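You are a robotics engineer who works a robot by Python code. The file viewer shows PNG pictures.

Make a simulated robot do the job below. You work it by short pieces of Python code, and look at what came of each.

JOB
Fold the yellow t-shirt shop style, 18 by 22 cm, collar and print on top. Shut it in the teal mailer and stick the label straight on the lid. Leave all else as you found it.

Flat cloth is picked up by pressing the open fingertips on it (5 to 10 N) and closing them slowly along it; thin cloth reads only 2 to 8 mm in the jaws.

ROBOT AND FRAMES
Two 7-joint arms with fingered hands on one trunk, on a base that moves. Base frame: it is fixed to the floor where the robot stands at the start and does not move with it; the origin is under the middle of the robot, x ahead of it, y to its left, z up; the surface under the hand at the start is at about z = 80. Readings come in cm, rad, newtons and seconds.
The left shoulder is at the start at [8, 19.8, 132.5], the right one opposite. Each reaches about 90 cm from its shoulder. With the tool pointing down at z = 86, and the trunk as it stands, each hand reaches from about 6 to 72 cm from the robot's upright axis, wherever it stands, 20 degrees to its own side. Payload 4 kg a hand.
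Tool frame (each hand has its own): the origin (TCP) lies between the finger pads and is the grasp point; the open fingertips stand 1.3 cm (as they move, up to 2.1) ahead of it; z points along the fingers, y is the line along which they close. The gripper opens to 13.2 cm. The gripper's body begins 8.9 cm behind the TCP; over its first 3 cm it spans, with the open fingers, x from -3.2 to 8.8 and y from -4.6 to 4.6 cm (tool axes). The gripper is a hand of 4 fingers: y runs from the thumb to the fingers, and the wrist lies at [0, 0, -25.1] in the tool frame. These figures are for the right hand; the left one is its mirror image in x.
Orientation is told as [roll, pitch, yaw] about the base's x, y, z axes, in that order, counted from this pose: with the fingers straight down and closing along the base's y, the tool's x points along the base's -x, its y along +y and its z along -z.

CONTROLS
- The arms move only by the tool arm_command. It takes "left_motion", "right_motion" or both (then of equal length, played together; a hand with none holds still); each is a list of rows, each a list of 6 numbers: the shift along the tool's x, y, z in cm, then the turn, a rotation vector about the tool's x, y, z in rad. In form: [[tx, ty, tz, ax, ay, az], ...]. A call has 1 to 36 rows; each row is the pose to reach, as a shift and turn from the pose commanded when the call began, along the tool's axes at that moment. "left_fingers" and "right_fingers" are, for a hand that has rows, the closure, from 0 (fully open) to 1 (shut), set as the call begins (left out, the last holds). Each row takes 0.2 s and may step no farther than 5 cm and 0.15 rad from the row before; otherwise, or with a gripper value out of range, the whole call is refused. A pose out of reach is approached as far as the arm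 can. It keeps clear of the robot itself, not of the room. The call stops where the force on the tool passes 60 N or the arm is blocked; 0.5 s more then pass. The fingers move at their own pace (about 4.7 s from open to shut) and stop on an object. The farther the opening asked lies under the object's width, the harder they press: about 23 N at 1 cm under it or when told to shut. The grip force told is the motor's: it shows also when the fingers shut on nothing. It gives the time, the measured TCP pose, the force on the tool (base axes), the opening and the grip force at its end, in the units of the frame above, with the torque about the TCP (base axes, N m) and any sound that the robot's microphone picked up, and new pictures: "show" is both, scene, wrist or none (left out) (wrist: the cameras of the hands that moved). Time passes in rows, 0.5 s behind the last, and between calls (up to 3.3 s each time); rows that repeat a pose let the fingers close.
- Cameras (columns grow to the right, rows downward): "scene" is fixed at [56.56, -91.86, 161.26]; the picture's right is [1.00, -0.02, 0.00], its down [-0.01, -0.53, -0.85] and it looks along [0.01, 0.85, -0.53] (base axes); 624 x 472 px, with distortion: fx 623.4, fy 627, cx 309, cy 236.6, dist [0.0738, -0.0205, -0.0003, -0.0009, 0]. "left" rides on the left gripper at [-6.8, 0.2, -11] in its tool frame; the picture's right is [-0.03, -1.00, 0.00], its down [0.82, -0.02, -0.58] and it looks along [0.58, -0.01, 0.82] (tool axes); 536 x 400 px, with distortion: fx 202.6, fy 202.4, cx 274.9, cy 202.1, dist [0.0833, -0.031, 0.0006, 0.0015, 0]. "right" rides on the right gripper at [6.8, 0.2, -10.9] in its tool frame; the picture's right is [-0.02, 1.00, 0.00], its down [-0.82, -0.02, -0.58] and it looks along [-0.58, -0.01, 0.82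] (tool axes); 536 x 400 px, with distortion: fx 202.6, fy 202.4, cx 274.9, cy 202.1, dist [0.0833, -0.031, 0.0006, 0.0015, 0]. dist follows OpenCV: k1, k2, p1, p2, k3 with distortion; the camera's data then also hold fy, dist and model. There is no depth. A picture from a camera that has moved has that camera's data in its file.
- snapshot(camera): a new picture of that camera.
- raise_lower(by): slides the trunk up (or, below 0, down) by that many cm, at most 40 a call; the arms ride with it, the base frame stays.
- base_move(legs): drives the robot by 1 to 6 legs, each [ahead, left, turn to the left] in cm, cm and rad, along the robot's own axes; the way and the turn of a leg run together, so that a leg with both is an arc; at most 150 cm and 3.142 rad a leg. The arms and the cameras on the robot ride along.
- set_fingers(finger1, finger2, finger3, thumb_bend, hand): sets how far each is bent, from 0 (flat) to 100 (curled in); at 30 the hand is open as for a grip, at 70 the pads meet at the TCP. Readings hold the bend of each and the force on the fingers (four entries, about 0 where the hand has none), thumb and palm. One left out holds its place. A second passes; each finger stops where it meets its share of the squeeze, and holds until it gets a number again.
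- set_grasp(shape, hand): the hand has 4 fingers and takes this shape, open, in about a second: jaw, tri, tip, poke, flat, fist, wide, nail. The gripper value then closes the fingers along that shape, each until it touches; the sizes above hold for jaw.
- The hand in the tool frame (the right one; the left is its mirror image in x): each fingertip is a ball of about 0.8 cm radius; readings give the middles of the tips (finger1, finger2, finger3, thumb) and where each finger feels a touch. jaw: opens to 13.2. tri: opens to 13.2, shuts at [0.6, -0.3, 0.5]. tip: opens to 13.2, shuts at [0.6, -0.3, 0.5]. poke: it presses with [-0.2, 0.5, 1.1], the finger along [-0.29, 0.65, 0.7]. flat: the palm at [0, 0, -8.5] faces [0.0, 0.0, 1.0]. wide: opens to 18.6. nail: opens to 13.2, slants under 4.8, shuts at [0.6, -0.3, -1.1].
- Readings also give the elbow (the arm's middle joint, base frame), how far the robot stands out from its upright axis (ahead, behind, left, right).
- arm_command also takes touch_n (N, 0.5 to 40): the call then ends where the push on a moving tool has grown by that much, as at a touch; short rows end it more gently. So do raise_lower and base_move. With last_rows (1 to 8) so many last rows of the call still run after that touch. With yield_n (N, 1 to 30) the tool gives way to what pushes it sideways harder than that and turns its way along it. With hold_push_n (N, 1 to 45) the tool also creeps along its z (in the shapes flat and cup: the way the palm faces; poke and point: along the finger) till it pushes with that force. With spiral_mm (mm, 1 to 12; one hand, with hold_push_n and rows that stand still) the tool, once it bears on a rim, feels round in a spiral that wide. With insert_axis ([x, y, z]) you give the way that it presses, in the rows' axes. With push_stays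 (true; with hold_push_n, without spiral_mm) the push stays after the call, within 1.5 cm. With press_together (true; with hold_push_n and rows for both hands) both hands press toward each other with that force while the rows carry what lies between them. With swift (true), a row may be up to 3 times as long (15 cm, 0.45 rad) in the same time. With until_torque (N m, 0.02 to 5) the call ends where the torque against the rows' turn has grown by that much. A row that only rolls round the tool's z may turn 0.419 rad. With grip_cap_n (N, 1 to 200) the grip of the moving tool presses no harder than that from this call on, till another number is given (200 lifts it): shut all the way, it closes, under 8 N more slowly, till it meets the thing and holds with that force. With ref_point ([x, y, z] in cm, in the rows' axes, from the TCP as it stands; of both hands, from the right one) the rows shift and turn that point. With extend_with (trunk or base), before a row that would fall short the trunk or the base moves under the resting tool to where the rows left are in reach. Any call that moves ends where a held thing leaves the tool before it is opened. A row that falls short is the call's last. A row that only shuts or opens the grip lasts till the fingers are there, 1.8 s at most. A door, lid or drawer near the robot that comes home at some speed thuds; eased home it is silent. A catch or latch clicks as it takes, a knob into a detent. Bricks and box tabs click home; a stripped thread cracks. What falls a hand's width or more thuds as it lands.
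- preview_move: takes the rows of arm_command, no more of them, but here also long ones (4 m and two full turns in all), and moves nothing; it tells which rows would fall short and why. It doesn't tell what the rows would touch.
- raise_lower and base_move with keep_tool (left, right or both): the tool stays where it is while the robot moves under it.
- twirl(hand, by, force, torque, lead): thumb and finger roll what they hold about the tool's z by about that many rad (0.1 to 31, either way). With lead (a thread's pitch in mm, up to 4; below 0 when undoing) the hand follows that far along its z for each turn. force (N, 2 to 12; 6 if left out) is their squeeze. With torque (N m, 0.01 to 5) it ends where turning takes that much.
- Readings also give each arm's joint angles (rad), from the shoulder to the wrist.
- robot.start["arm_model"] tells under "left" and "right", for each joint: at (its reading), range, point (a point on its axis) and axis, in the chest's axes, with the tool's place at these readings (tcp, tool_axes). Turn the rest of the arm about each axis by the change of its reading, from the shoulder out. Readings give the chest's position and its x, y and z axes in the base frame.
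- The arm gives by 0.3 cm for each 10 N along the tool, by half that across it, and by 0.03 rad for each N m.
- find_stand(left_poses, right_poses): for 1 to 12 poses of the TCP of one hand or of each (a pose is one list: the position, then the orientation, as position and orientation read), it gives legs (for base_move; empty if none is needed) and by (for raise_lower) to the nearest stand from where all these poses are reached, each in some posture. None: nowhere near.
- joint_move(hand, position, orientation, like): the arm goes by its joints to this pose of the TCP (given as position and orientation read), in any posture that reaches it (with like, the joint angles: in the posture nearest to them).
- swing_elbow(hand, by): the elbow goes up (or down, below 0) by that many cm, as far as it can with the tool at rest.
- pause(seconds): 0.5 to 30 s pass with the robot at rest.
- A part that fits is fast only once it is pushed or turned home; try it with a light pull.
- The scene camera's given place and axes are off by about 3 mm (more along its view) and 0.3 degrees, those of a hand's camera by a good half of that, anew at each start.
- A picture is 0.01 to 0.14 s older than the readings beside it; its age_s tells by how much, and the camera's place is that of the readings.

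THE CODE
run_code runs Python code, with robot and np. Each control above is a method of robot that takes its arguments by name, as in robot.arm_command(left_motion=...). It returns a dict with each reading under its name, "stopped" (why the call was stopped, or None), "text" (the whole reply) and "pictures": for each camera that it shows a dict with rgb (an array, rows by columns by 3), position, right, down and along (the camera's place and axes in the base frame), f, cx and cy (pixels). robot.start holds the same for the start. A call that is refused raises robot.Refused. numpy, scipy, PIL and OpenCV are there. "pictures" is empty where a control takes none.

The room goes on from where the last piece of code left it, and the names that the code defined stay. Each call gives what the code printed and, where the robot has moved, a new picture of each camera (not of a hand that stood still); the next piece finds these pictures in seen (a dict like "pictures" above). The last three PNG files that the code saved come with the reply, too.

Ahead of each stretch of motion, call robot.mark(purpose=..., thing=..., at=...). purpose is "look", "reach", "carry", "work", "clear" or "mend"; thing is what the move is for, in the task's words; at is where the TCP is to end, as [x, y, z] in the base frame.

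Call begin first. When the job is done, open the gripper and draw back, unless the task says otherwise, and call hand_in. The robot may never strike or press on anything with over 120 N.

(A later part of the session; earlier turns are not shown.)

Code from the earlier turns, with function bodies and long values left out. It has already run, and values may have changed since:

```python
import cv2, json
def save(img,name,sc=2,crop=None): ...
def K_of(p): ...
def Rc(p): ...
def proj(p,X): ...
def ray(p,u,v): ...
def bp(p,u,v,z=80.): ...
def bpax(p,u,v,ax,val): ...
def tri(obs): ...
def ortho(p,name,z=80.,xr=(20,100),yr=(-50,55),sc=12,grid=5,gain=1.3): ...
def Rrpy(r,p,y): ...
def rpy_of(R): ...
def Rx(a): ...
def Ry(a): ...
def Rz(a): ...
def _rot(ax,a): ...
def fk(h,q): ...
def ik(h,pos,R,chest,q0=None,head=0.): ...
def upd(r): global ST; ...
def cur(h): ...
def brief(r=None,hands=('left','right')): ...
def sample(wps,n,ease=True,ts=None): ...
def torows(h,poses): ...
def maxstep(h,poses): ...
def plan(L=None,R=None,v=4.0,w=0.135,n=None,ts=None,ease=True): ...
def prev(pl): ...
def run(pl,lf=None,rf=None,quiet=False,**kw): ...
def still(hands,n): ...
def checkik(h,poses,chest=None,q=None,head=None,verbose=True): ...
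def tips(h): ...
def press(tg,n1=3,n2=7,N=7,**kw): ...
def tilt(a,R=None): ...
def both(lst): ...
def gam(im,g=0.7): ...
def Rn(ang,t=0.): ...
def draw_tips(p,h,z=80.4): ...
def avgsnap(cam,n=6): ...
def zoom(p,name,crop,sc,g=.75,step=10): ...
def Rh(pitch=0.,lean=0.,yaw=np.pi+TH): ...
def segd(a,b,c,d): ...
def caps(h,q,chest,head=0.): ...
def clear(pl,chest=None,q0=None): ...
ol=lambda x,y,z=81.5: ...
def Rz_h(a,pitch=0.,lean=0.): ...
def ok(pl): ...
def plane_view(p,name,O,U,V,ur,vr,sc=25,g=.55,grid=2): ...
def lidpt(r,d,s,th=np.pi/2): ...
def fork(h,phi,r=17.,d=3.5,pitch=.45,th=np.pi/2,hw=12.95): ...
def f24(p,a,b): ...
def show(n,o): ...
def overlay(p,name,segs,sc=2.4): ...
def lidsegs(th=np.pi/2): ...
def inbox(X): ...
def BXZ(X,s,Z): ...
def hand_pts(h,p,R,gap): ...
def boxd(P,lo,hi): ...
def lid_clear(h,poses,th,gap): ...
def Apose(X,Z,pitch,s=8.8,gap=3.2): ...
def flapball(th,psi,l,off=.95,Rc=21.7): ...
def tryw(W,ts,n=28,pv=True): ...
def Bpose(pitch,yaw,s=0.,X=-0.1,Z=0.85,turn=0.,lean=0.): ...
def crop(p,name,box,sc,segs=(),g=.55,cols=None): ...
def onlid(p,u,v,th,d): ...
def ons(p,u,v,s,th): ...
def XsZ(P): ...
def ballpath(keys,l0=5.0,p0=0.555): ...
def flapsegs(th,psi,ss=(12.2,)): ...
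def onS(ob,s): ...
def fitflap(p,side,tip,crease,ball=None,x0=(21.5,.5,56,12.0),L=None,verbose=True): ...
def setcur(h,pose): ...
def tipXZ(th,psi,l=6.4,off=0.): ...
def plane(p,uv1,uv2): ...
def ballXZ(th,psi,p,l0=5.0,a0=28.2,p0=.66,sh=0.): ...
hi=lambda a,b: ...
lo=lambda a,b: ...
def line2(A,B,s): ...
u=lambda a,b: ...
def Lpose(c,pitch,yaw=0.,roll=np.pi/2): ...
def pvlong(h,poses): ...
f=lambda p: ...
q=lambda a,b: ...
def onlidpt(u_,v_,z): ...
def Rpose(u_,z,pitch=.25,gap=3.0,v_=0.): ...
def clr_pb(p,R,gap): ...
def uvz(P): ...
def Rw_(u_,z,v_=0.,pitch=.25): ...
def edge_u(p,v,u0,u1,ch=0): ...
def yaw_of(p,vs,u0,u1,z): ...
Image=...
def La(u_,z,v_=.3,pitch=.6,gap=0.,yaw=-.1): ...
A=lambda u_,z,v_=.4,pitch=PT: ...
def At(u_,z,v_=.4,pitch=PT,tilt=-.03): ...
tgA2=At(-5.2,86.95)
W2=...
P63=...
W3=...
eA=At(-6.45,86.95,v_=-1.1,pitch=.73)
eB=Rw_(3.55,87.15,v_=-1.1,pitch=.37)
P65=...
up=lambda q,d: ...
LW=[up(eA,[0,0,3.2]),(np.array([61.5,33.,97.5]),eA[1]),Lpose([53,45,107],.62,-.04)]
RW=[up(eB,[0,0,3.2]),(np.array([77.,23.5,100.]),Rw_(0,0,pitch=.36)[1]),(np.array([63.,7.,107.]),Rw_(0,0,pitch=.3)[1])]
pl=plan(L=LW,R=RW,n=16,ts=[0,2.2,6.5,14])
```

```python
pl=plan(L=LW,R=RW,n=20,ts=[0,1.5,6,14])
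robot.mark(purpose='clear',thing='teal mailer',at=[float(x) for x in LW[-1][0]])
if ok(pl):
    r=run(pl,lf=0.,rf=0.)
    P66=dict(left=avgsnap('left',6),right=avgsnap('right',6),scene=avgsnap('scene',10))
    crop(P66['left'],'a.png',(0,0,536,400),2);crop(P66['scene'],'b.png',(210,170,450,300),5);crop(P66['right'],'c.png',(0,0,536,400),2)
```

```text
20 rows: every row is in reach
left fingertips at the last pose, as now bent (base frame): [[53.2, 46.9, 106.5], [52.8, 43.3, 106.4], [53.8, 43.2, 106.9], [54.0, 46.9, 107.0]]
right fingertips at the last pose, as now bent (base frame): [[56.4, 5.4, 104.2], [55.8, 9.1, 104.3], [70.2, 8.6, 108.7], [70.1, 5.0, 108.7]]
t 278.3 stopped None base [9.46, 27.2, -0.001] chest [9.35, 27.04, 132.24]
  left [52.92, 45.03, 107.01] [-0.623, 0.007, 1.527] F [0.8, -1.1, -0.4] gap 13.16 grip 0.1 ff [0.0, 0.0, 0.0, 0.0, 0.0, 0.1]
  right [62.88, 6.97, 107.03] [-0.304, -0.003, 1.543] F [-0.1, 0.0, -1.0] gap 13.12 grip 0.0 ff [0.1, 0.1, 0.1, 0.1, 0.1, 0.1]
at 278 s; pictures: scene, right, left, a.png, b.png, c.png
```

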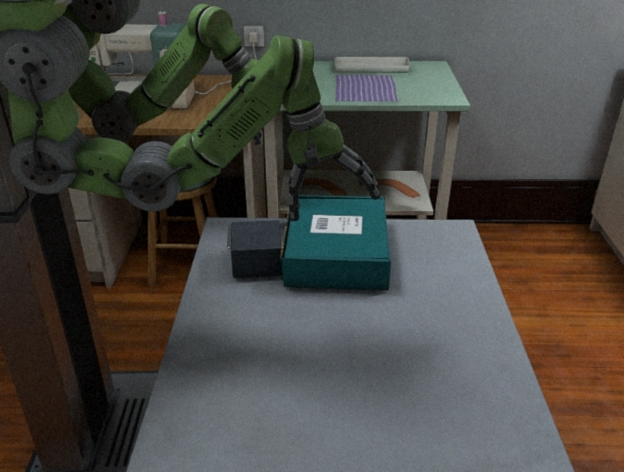

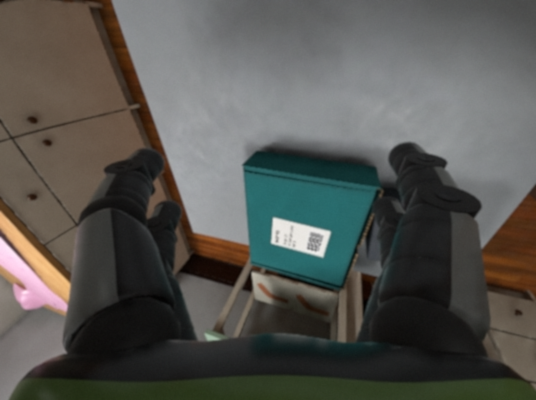

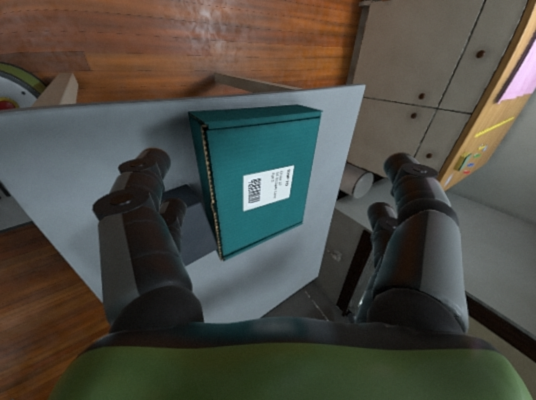

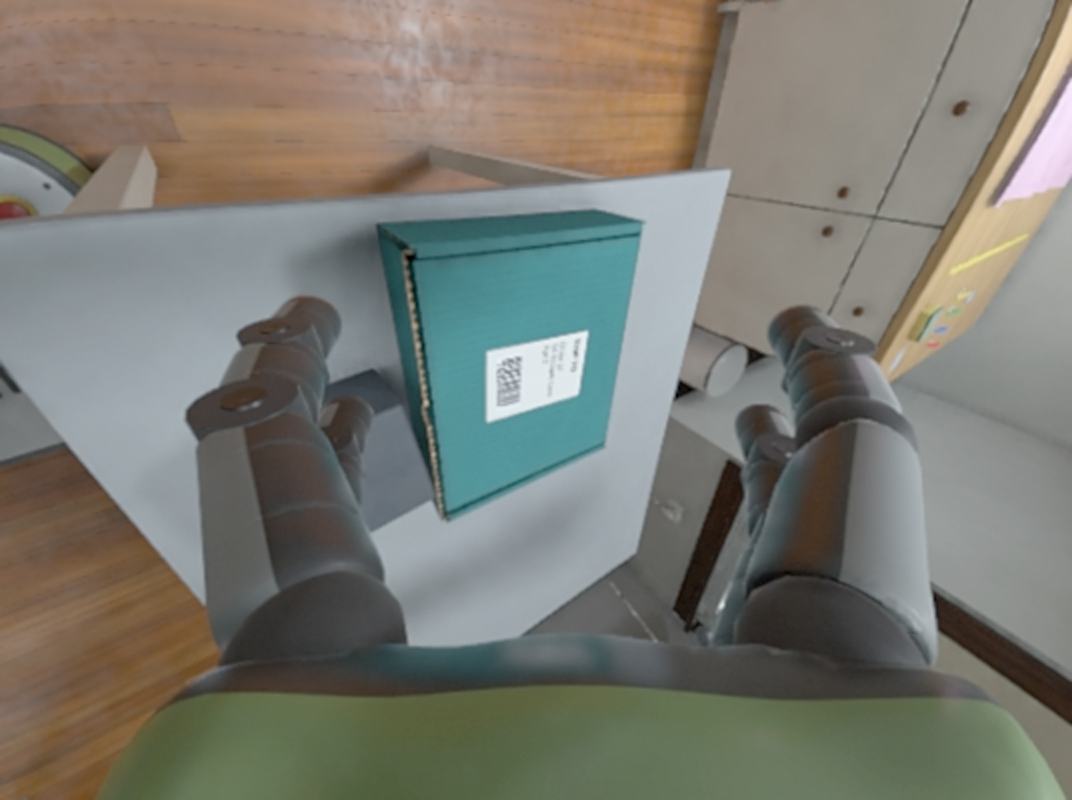

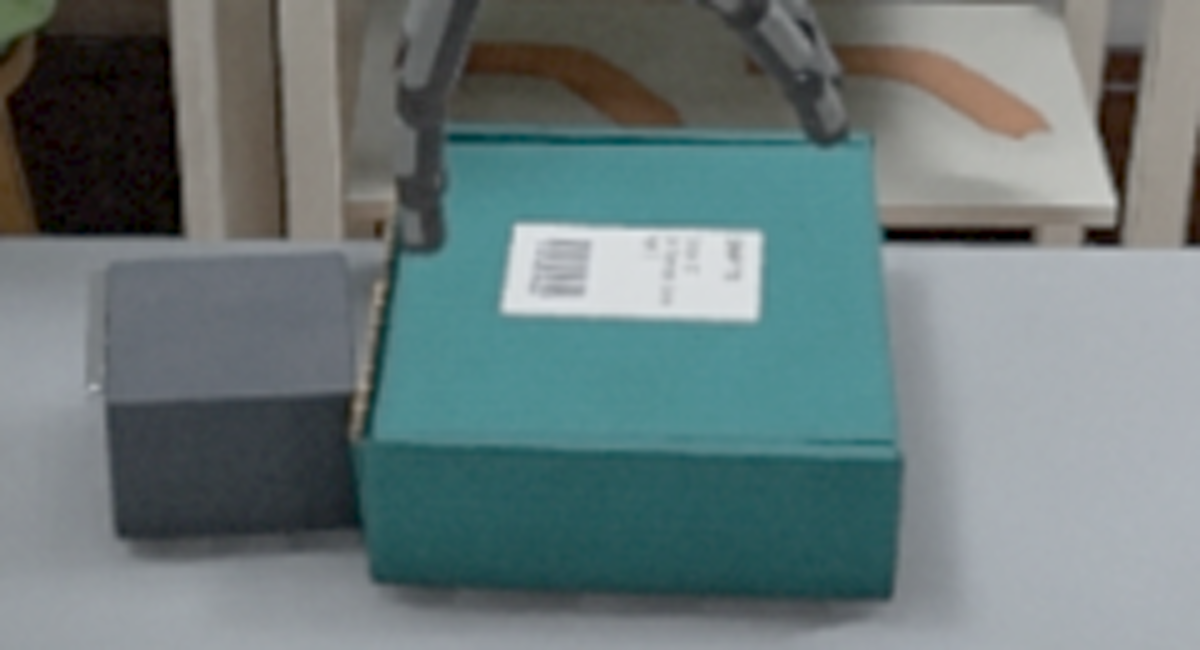

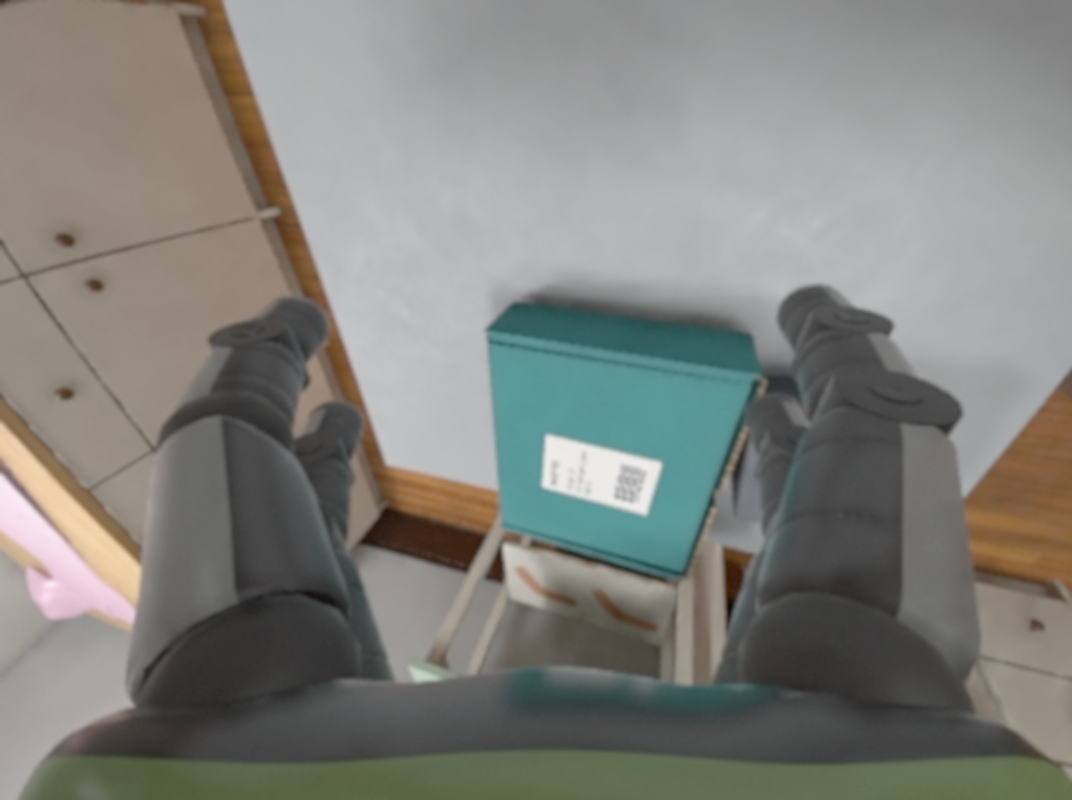

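```python
print(r['text'])
P66=dict(left=avgsnap('left',12),right=avgsnap('right',12),scene=avgsnap('scene',16))
fl=zoom(P66['left'],'a.png',(155,85,335,275),6,g=.6)
fs=zoom(P66['scene'],'b.png',(215,185,405,300),7,g=.55)
zoom(P65['scene'],'c.png',(215,185,425,300),7,g=.55)
```

```text
time: 278.3
left_position: [52.92, 45.03, 107.01]
left_orientation: [-0.623, 0.007, 1.527]
left_force: [0.8, -1.1, -0.4]
left_wrist_torque: [0.08, -0.05, -0.08]
left_finger_gap: 13.16
left_gripper_force: 0.1
left_shape: jaw
left_bend: [29.0, 30.0, 30.0, 30.0]
left_finger forces: [0.0, 0.0, 0.0, 0.0, 0.0, 0.1]
left_fingertips: [[-1.79, 7.5, 0.48], [1.81, 7.38, 0.45], [1.78, -7.44, 0.56], [-1.93, -7.39, 0.46]]
left_joint angles: [-0.045, -0.829, 1.258, 1.981, 2.344, 2.238, -0.794]
left_elbow: [15.1, 46.9, 107.1]
right_position: [62.88, 6.97, 107.03]
right_orientation: [-0.304, -0.003, 1.543]
right_force: [-0.1, 0.0, -1.0]
right_wrist_torque: [0.01, -0.03, -0.16]
right_finger_gap: 13.12
right_gripper_force: 0.0
right_shape: jaw
right_bend: [30.0, 30.0, 30.0, 31.0]
right_finger forces: [0.1, 0.1, 0.1, 0.1, 0.1, 0.1]
right_fingertips: [[1.78, 7.44, 0.5], [-1.75, 7.37, 0.52], [-1.79, -7.41, 0.52], [1.8, -7.45, 0.54]]
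right_joint angles: [0.003, -0.152, 1.281, 1.239, 1.822, 2.88, -1.293]
right_elbow: [31.3, 7.2, 111.8]
left joints allow a turn about the tool's z of: [2.269, -4.189]
right joints allow a turn about the tool's z of: [4.189, -2.094]
trunk travel left (down, up): [-73.3, 10.7]
robot x, y, heading: [9.46, 27.2, -0.001]
stands out: [62.0, 28.0, 28.0, 29.0]
chest position: [9.35, 27.04, 132.24]
chest axes: [[1.0, -0.0016, -0.0014], [0.0016, 1.0, 0.0], [0.0014, 0.0, 1.0]]
at 278 s; pictures: a.png, b.png, c.png
```

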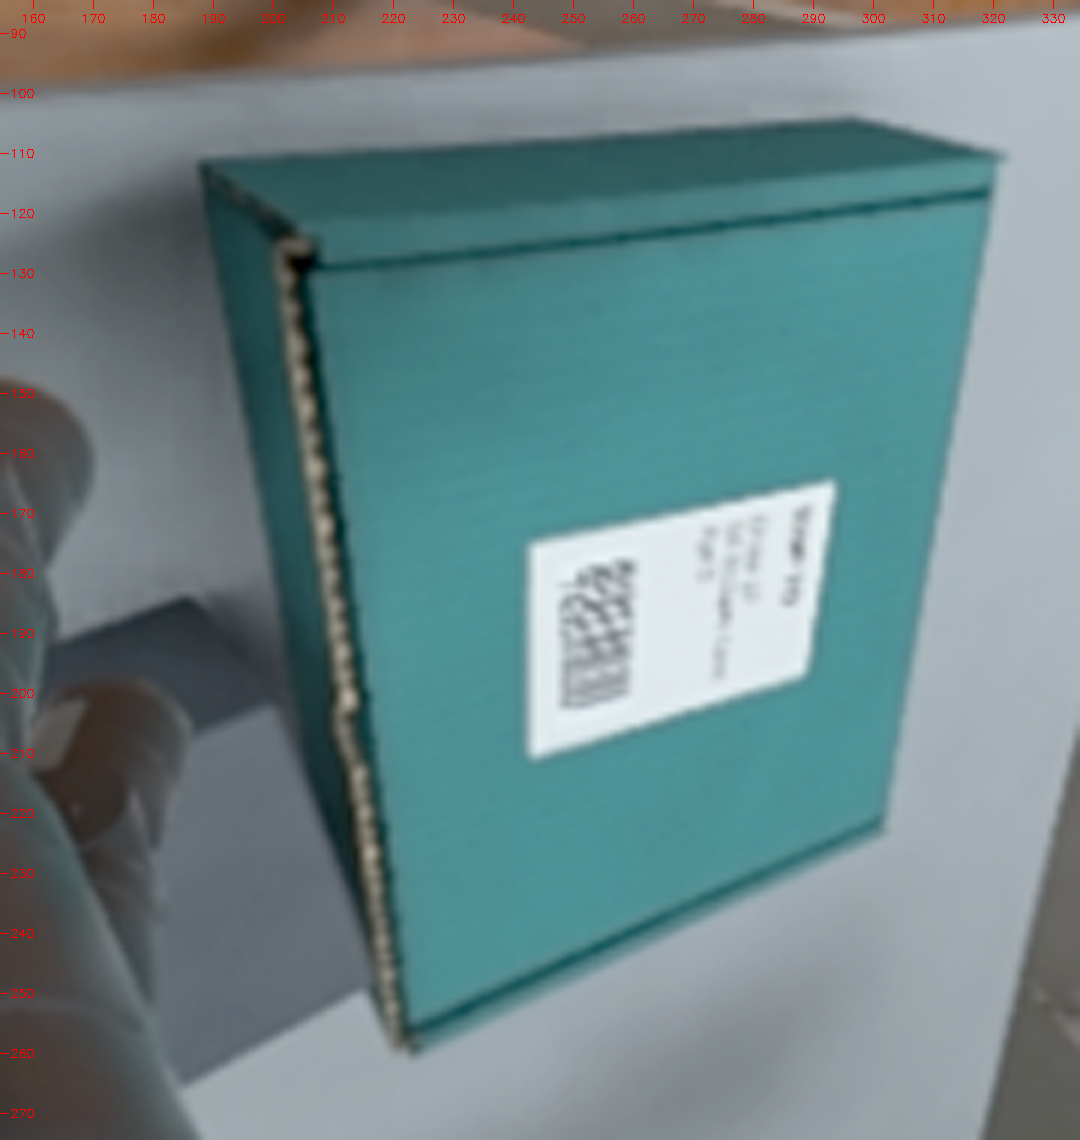

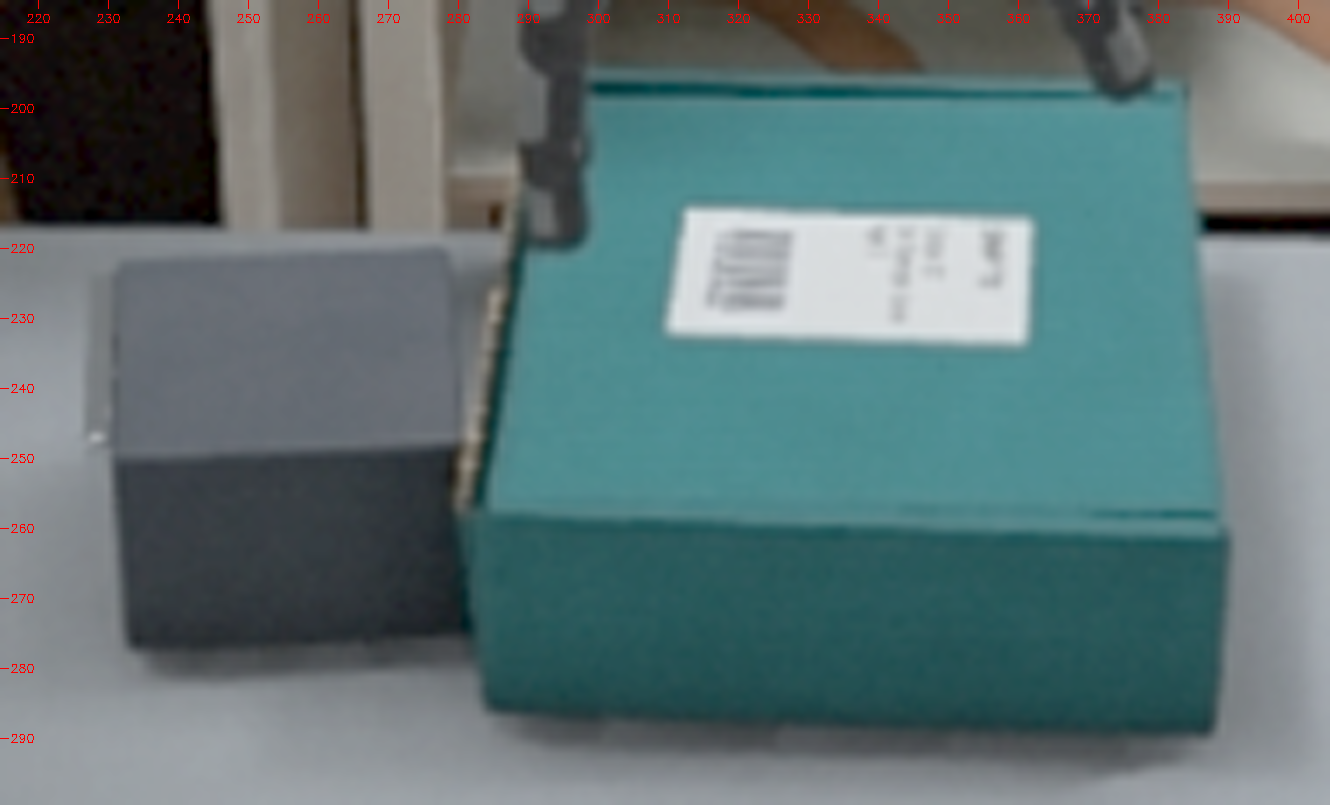

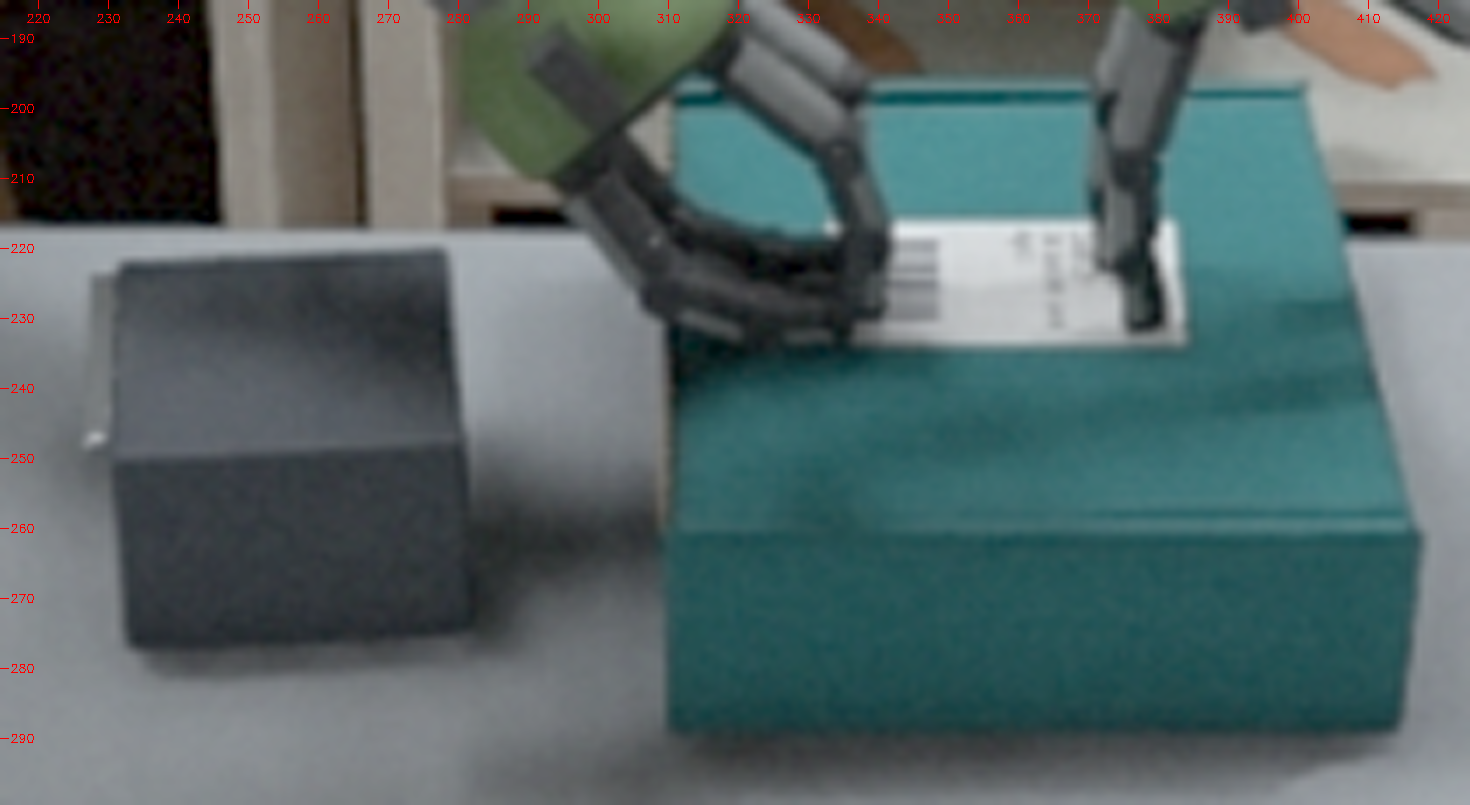

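```python
names=[k for k in globals() if k[0]=='P' and k[1:].isdigit()]
names.sort(key=lambda k:int(k[1:]))
def sc_of(k):
    o=globals()[k]
    if isinstance(o,dict) and 'scene' in o: return o['scene']
    if isinstance(o,dict) and 'rgb' in o and o['rgb'].shape[1]==624: return o
print([k for k in names if sc_of(k) is not None])
S0=robot.start['pictures']['scene']
zoom(S0,'a.png',(215,185,445,300),6,g=.55)
ims=[]
for k in [k for k in names if sc_of(k) is not None][-24:-8]:
    im=crop(sc_of(k),'t.png',(295,225,355,295),5); cv2.putText(im,k,(5,20),0,.6,(255,0,0),2); ims.append(im)
while len(ims)%4: ims.append(ims[-1]*0)
Image.fromarray(np.vstack([np.hstack(ims[i:i+4]) for i in range(0,len(ims),4)])).save('b.png')
zoom(P66['right'],'c.png',(235,140,415,300),6,g=.6)
import os; os.remove('t.png')
```

```text
['P0', 'P1', 'P2', 'P3', 'P4', 'P5', 'P6', 'P7', 'P8', 'P9', 'P10', 'P11', 'P12', 'P13', 'P14', 'P15', 'P16', 'P17', 'P19', 'P20', 'P21', 'P22', 'P23', 'P24', 'P25', 'P26', 'P27', 'P28', 'P29', 'P30', 'P31', 'P32', 'P33', 'P34', 'P35', 'P36', 'P37', 'P38', 'P39', 'P40', 'P41', 'P42', 'P43', 'P45', 'P46', 'P47', 'P48', 'P49', 'P50', 'P51', 'P52', 'P53', 'P54', 'P55', 'P56', 'P57', 'P58', 'P59', 'P60', 'P61', 'P62', 'P63', 'P64', 'P65', 'P66']
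at 278 s; pictures: a.png, b.png, c.png
```

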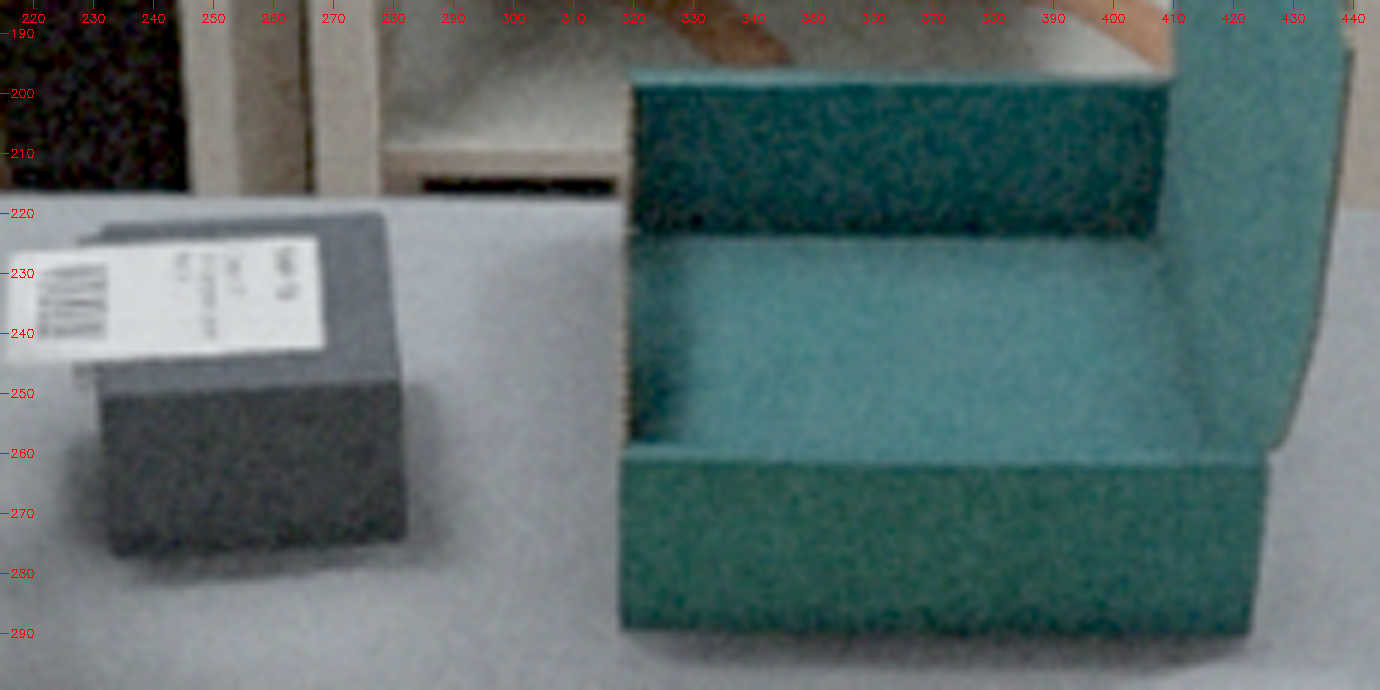

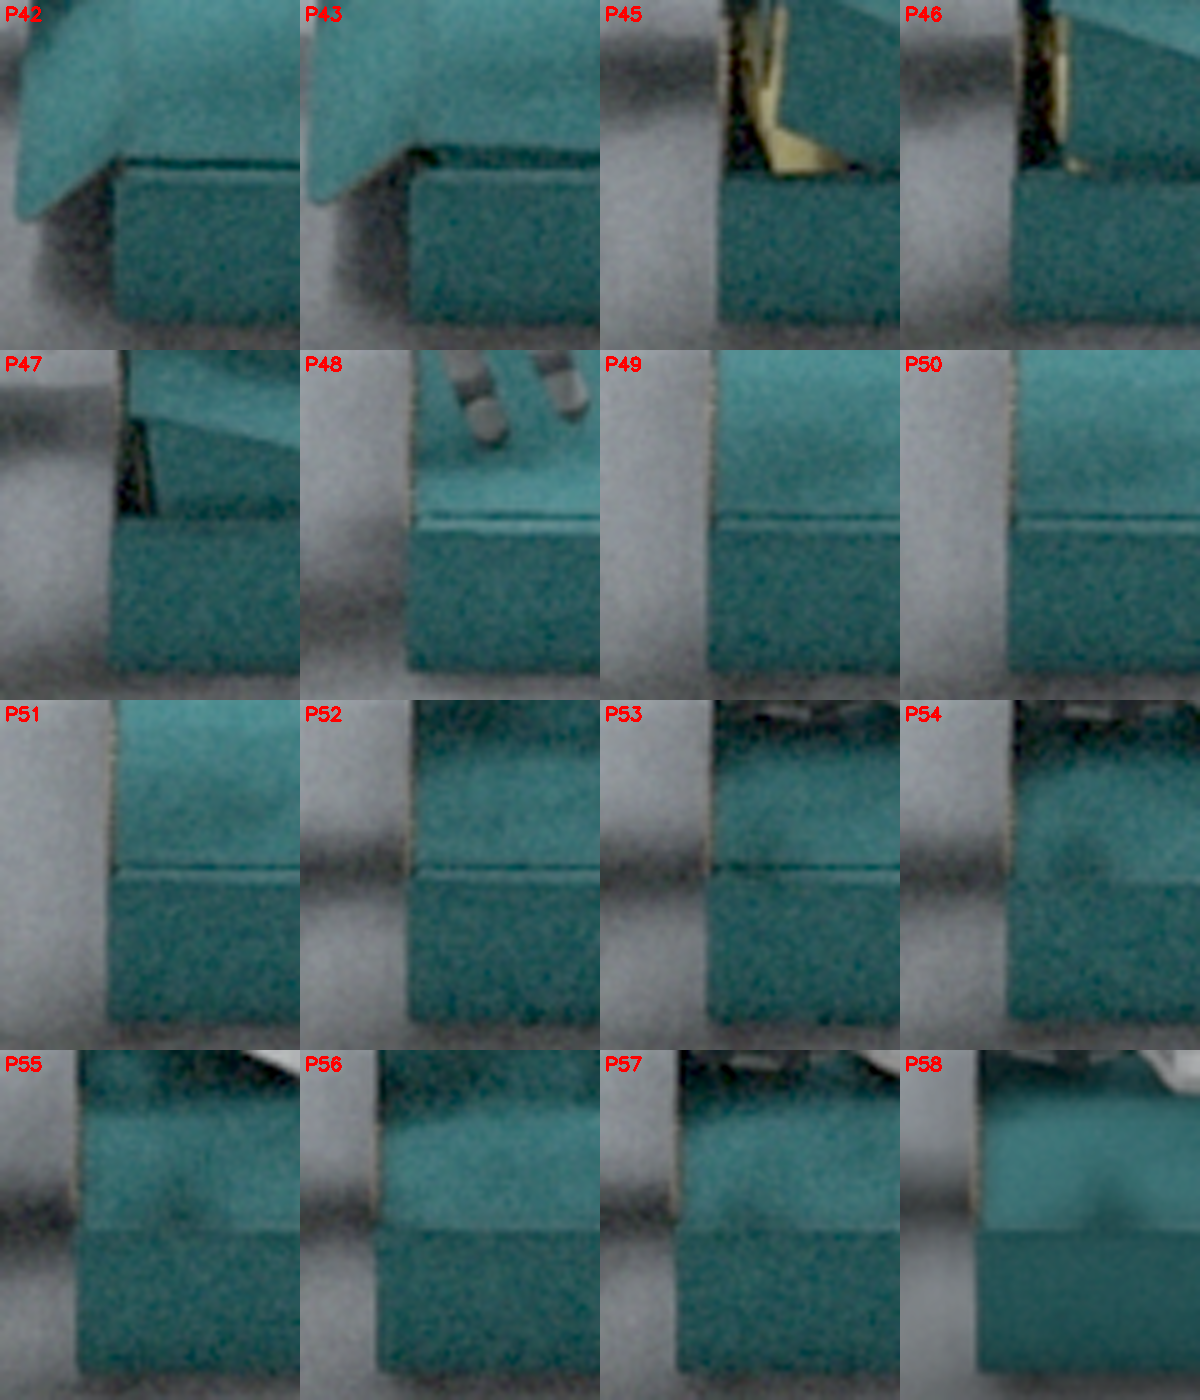

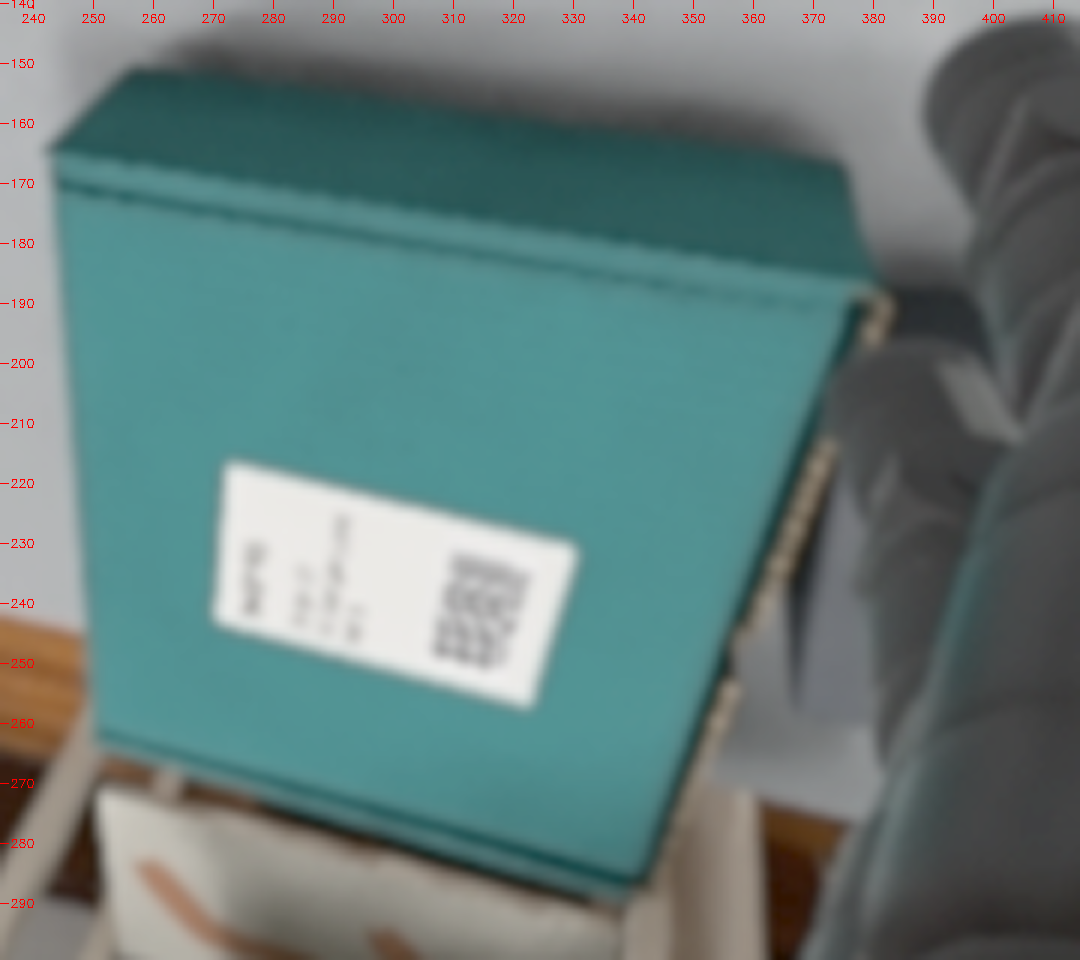

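```python
fr=lambda a,b:(P66['right'],235+a/6-.5,140+b/6-.5)
T=lambda *o:(lambda x:(np.round(x[0],2),np.round(x[1],2)))(tri(o))
print('label near +v',T(fl(529,543),fr(535,710),fs(685,207)))
print('label near -v',T(fl(531,760),fr(579,545),fs(665,335)))
print('label far +v',T(fl(836,480),fr(212,624),fs(1033,218)))
print('label far -v',T(fl(806,675),fr(226,461),fs(1028,345)))
print('top back -v',T(fl(884,831),fr(48,150),fs(1229,538)))
print('top back +v',T(fl(1003,157),fr(96,745),fs(1188,83)))
print('top front -v side wall',T(fl(415,1053),fr(872,282),fs(476,513)))
print('front wall -v',T(fl(398,1046),fr(888,297),fs(461,510)))
print('front wall +v',T(fl(279,243),fr(655,885)))
print('side wall +v front',T(fl(303,232),fr(635,898)))
print('bottom front -v',T(fr(845,163),fs(484,710)),'bottom back -v',T(fr(135,68),fs(1215,736)))
print('bottom front +v',bp(*fl(200,163),80),'bottom back +v',bp(*fl(857,118),80))
print('printer back +v top',T(fl(277,705),fs(447,249)),'bottom',bp(*fl(190,595),80))
print('printer back -v top',bp(*fs(463,441),87.5),'front -v top',bp(*fs(113,460),87.5),'front -v bottom',bp(*fs(127,647),80),'front +v top',bp(*fs(118,265),87.5))
print('table edge',bp(*fl(100,92),80),bp(*fl(900,32),80))
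print('orig bottom corners',bp(S0,317.8,289.3,80),bp(S0,422.7,290.3,80),'now',bp(*fs(484,710),80),bp(*fs(1215,736),80))
```

```text
label near +v (array([59.74, 35.12, 87.86]), array([0.12, 0.3 , 0.31]))
label near -v (array([58.99, 27.34, 87.65]), array([0.17, 0.3 , 0.35]))
label far +v (array([71.29, 33.74, 88.04]), array([0.19, 0.39, 0.35]))
label far -v (array([70.42, 26.  , 87.87]), array([0.15, 0.36, 0.35]))
top back -v (array([75.39, 15.27, 87.72]), array([0.19, 0.34, 0.34]))
top back +v (array([77.35, 42.73, 88.02]), array([0.23, 0.37, 0.47]))
top front -v side wall (array([53.16, 16.99, 87.78]), array([0.33, 0.31, 0.4 ]))
front wall -v (array([52.69, 17.49, 87.56]), array([0.35, 0.3 , 0.4 ]))
front wall +v (array([54.95, 43.92, 87.1 ]), array([0.14, 0.14]))
side wall +v front (array([55.49, 44.23, 87.6 ]), array([0.01, 0.01]))
bottom front -v (array([53.14, 16.62, 81.04]), array([0.19, 0.19])) bottom back -v (array([75.28, 14.92, 81.1 ]), array([0.01, 0.01]))
bottom front +v [55.64 44.12 80.  ] bottom back +v [78.09 42.46 80.  ]
printer back +v top (array([51.86, 32.93, 87.93]), array([0.26, 0.26])) bottom [52.13 32.32 80.  ]
printer back -v top [52.36 21.88 87.5 ] front -v top [41.61 21.   87.5 ] front -v bottom [41.5  21.66 80.  ] front +v top [40.73 32.72 87.5 ]
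table edge [53.78 45.93 80.  ] [79.81 44.89 80.  ]
orig bottom corners [60.34 16.75 80.  ] [82.98 16.05 80.  ] now [52.91 18.1  80.  ] [75.55 16.39 80.  ]
at 278 s; pictures: none, as the robot has not moved
```

```python
def Hn(ball,pitch=.5,yaw=-.06):
    R=Rz(yaw)@Ry(-pitch)@Rrpy(0,0,np.pi/2); return np.array(ball,float)-R@np.array([0,7.4,.5]),R
setcur('left',LW[-1]); setcur('right',RW[-1])
hA=Hn([52.3,39.8,89.6],.55,-.08); hB=Hn([50.5,16.8,89.6],.55,-.06)
pl1=plan(L=[Hn([49.5,41.5,94.5],.57,-.07),hA],R=[Hn([51.3,14.8,95.],.48,-.05),hB],n=9)
print([maxstep(h,o) for h,o in pl1.items()])
Q=clear(pl1); ok(pl1)
sA=Hn([52.6,39.8,86.4],.55,-.08); sB=Hn([50.8,16.8,86.4],.55,-.06)
fA=Hn([60.4,38.9,86.4],.5,-.035); fB=Hn([59.8,15.9,86.4],.5,-.035)
pl=plan(L=[Hn([49.5,41.5,94.5],.57,-.07),hA,sA,fA],R=[Hn([51.3,14.8,95.],.48,-.05),hB,sB,fB],n=18)
Q=clear(pl); ok(pl)
```

```text
[(np.float64(2.1758999506893595), 0.013648096025721135), (np.float64(2.576366712213435), 0.03715286287574908)]
left err [0. 0. 0. 0. 0. 0. 0. 0. 0.] qend [-0.22 -0.56  0.91  1.73  2.47  1.86 -0.47]
right err [0. 0. 0. 0. 0. 0. 0. 0. 0.] qend [-0.36 -0.33  0.51  2.01  2.22  2.07 -0.36]
clear [25.7 24.5 22.3 19.3 16.7 14.4 12.5 11.5 11.1]
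9 rows: every row is in reach
left fingertips at the last pose, as now bent (base frame): [[52.3, 41.6, 89.5], [52.1, 38.0, 89.6], [64.7, 37.0, 97.3], [65.0, 40.7, 97.3]]
right fingertips at the last pose, as now bent (base frame): [[50.3, 15.1, 89.5], [50.6, 18.7, 89.5], [63.2, 17.9, 97.3], [62.9, 14.3, 97.3]]
left err [0. 0. 0. 0. 0. 0. 0. 0. 0. 0. 0. 0. 0. 0. 0. 0. 0. 0.] qend [-0.2  -0.22  0.8   1.39  2.51  1.78 -0.4 ]
right err [0. 0. 0. 0. 0. 0. 0. 0. 0. 0. 0. 0. 0. 0. 0. 0. 0. 0.] qend [-0.24 -0.02  0.4   1.69  2.39  1.92 -0.38]
clear [25.9 25.  23.9 21.7 19.4 17.4 15.5 13.7 12.1 11.2 11.1 11.1 11.1 11.  11.  11.  11.  11. ]
18 rows: every row is in reach
left fingertips at the last pose, as now bent (base frame): [[60.4, 40.7, 86.3], [60.3, 37.1, 86.4], [73.3, 36.6, 93.5], [73.4, 40.4, 93.5]]
right fingertips at the last pose, as now bent (base frame): [[59.7, 14.2, 86.3], [59.8, 17.8, 86.3], [72.8, 17.3, 93.5], [72.7, 13.7, 93.5]]
at 278 s; pictures: scene
```

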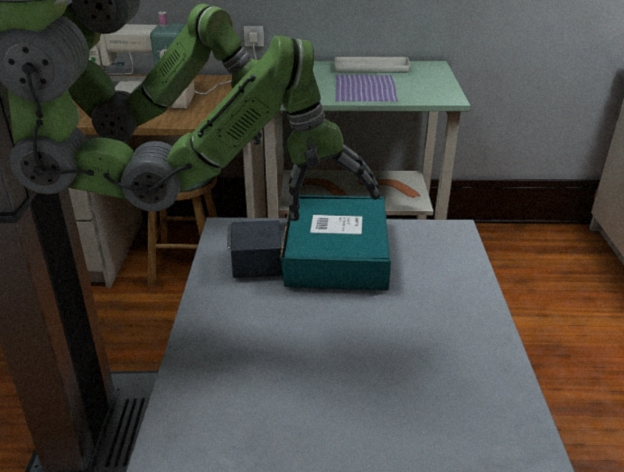

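```python
robot.mark(purpose='mend',thing='teal mailer',at=[float(x) for x in hA[0]])
r=run(pl1)
print(np.round(tips('left'),2)); print(np.round(tips('right'),2))
P67=dict(left=avgsnap('left',6),right=avgsnap('right',6),scene=avgsnap('scene',8))
gl=zoom(P67['left'],'a.png',(100,60,340,300),4,g=.6); gr=zoom(P67['right'],'b.png',(290,100,536,320),4,g=.6); gs=zoom(P67['scene'],'c.png',(215,165,405,300),6,g=.55)
```

```text
t 281.2 stopped None base [9.46, 27.2, -0.001] chest [9.31, 27.06, 132.19]
  left [58.36, 39.36, 93.9] [-0.551, 0.003, 1.489] F [-0.1, -0.8, 1.2] gap 13.16 grip 0.0 ff [0.0, 0.0, 0.1, 0.1, 0.0, 0.0]
  right [56.54, 16.47, 93.83] [-0.552, -0.003, 1.51] F [-0.1, -0.3, -0.5] gap 13.12 grip 0.1 ff [0.1, 0.0, 0.1, 0.1, 0.1, 0.0]
[[52.39 41.63 89.56]
 [52.18 38.04 89.66]
 [64.83 37.05 97.32]
 [65.03 40.76 97.37]]
[[50.37 15.08 89.5 ]
 [50.66 18.59 89.53]
 [63.22 17.85 97.28]
 [63.04 14.26 97.27]]
at 281 s; pictures: scene, right, left, a.png, b.png, c.png
```

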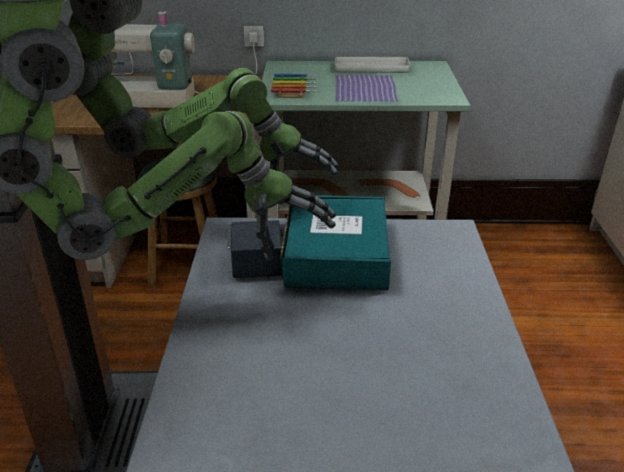

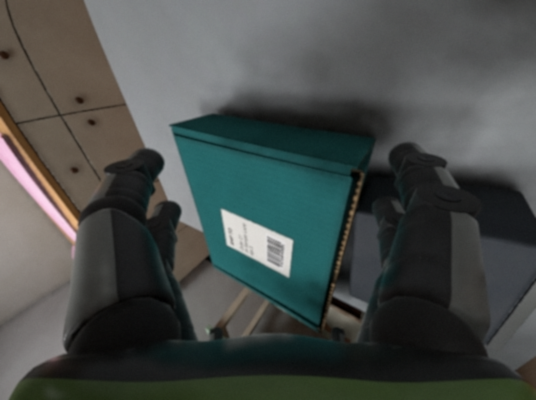

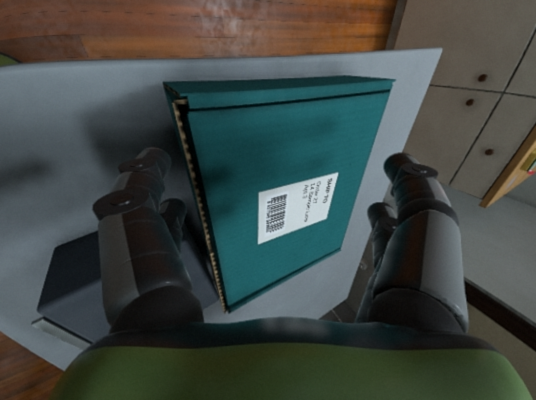

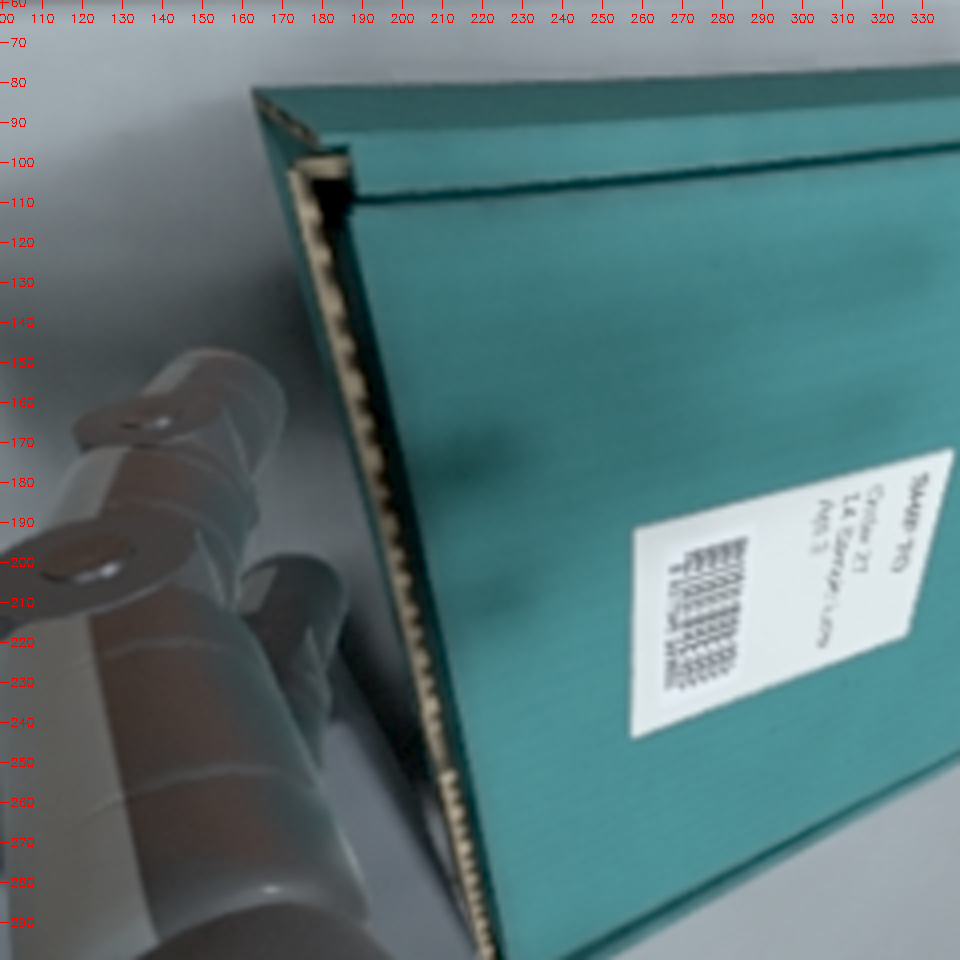

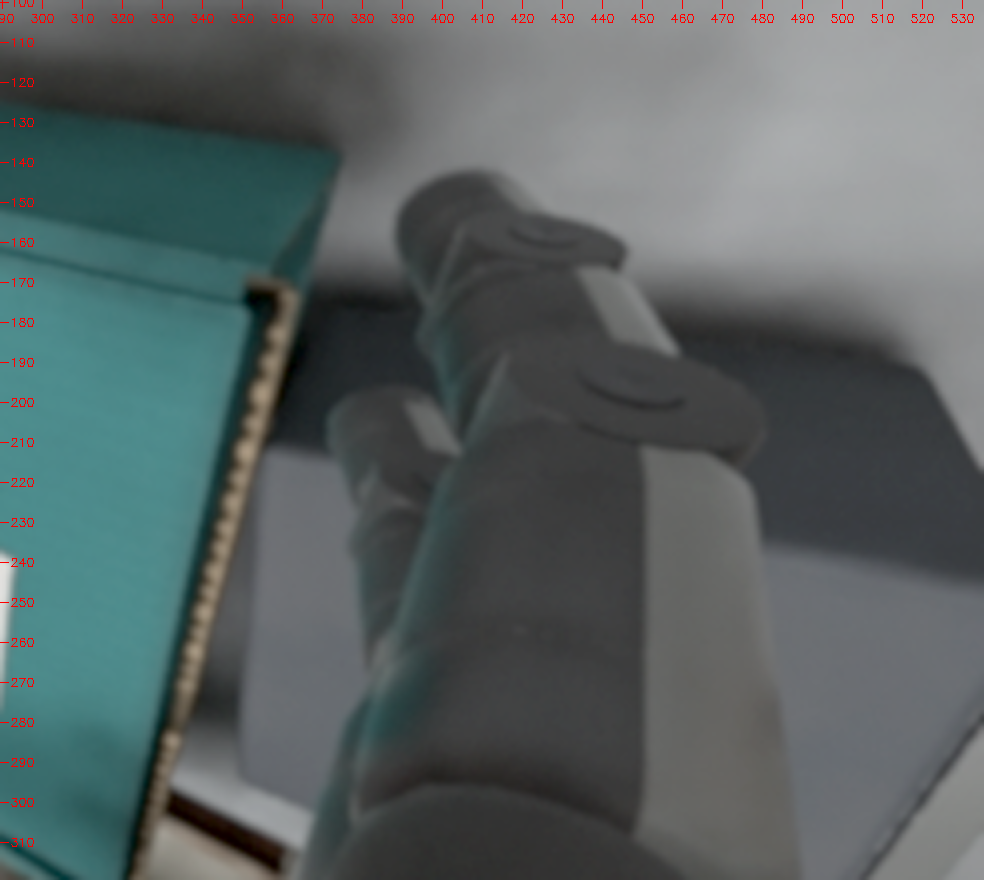

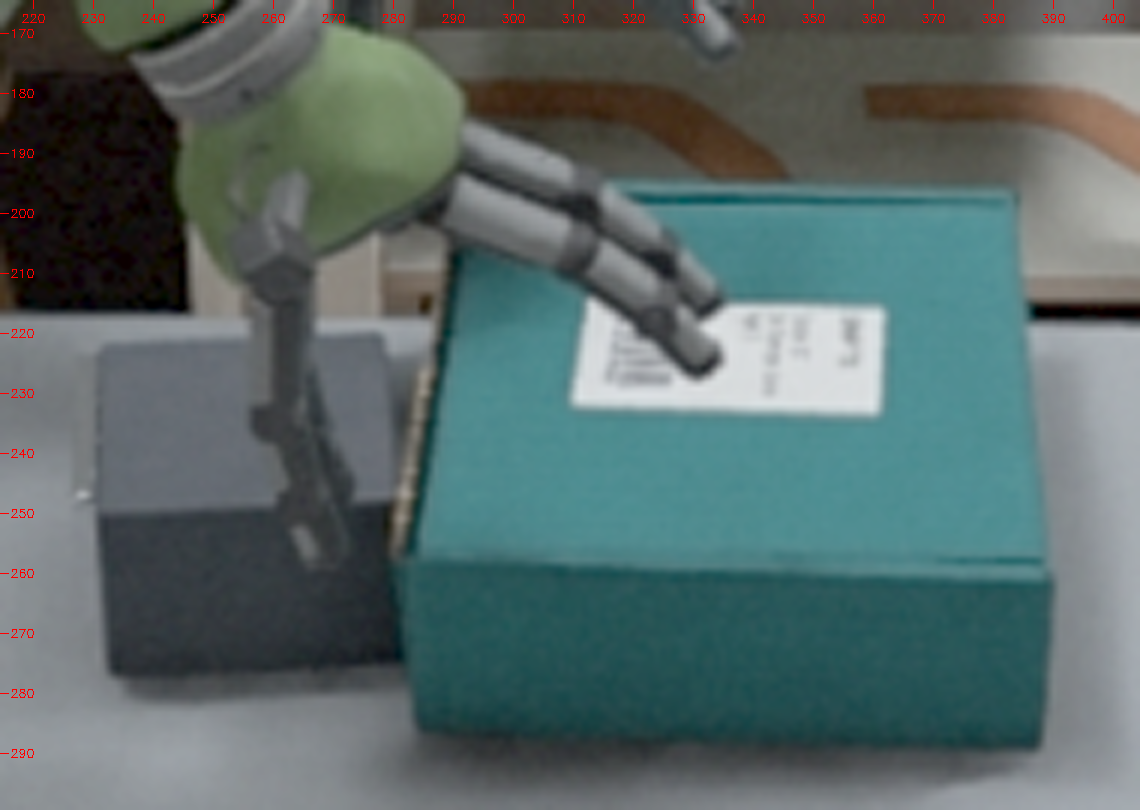

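```python
print('ear -v (right-right)',T(gr(290,290),fr(886,292)),'with scene',T(gr(290,295),gs(400,545)))
print('wall -v at z87.6',bp(*gr(292,292),87.6),'wall +v',bp(*gl(295,170),87.6))
print('printer -v top edge',bp(*gr(265,448),87.6),bp(*gr(800,548),87.6),'bottom edge',bp(*gr(330,292),80),bp(*gr(900,360),80))
print('box bottom -v front',bp(*gr(343,152),80),bp(*gl(252,90),80))
```

```text
ear -v (right-right) (array([52.7 , 17.35, 87.14]), array([0.1, 0.1])) with scene (array([52.53, 16.77, 88.84]), array([0.08, 0.08]))
wall -v at z87.6 [52.62 17.27 87.6 ] wall +v [54.99 43.92 87.6 ]
printer -v top edge [52.61 20.98 87.6 ] [44.63 20.41 87.6 ] bottom edge [52.81 20.71 80.  ] [42.16 20.42 80.  ]
box bottom -v front [53.19 16.9  80.  ] [55.59 44.15 80.  ]
at 281 s; pictures: none, as the robot has not moved
```

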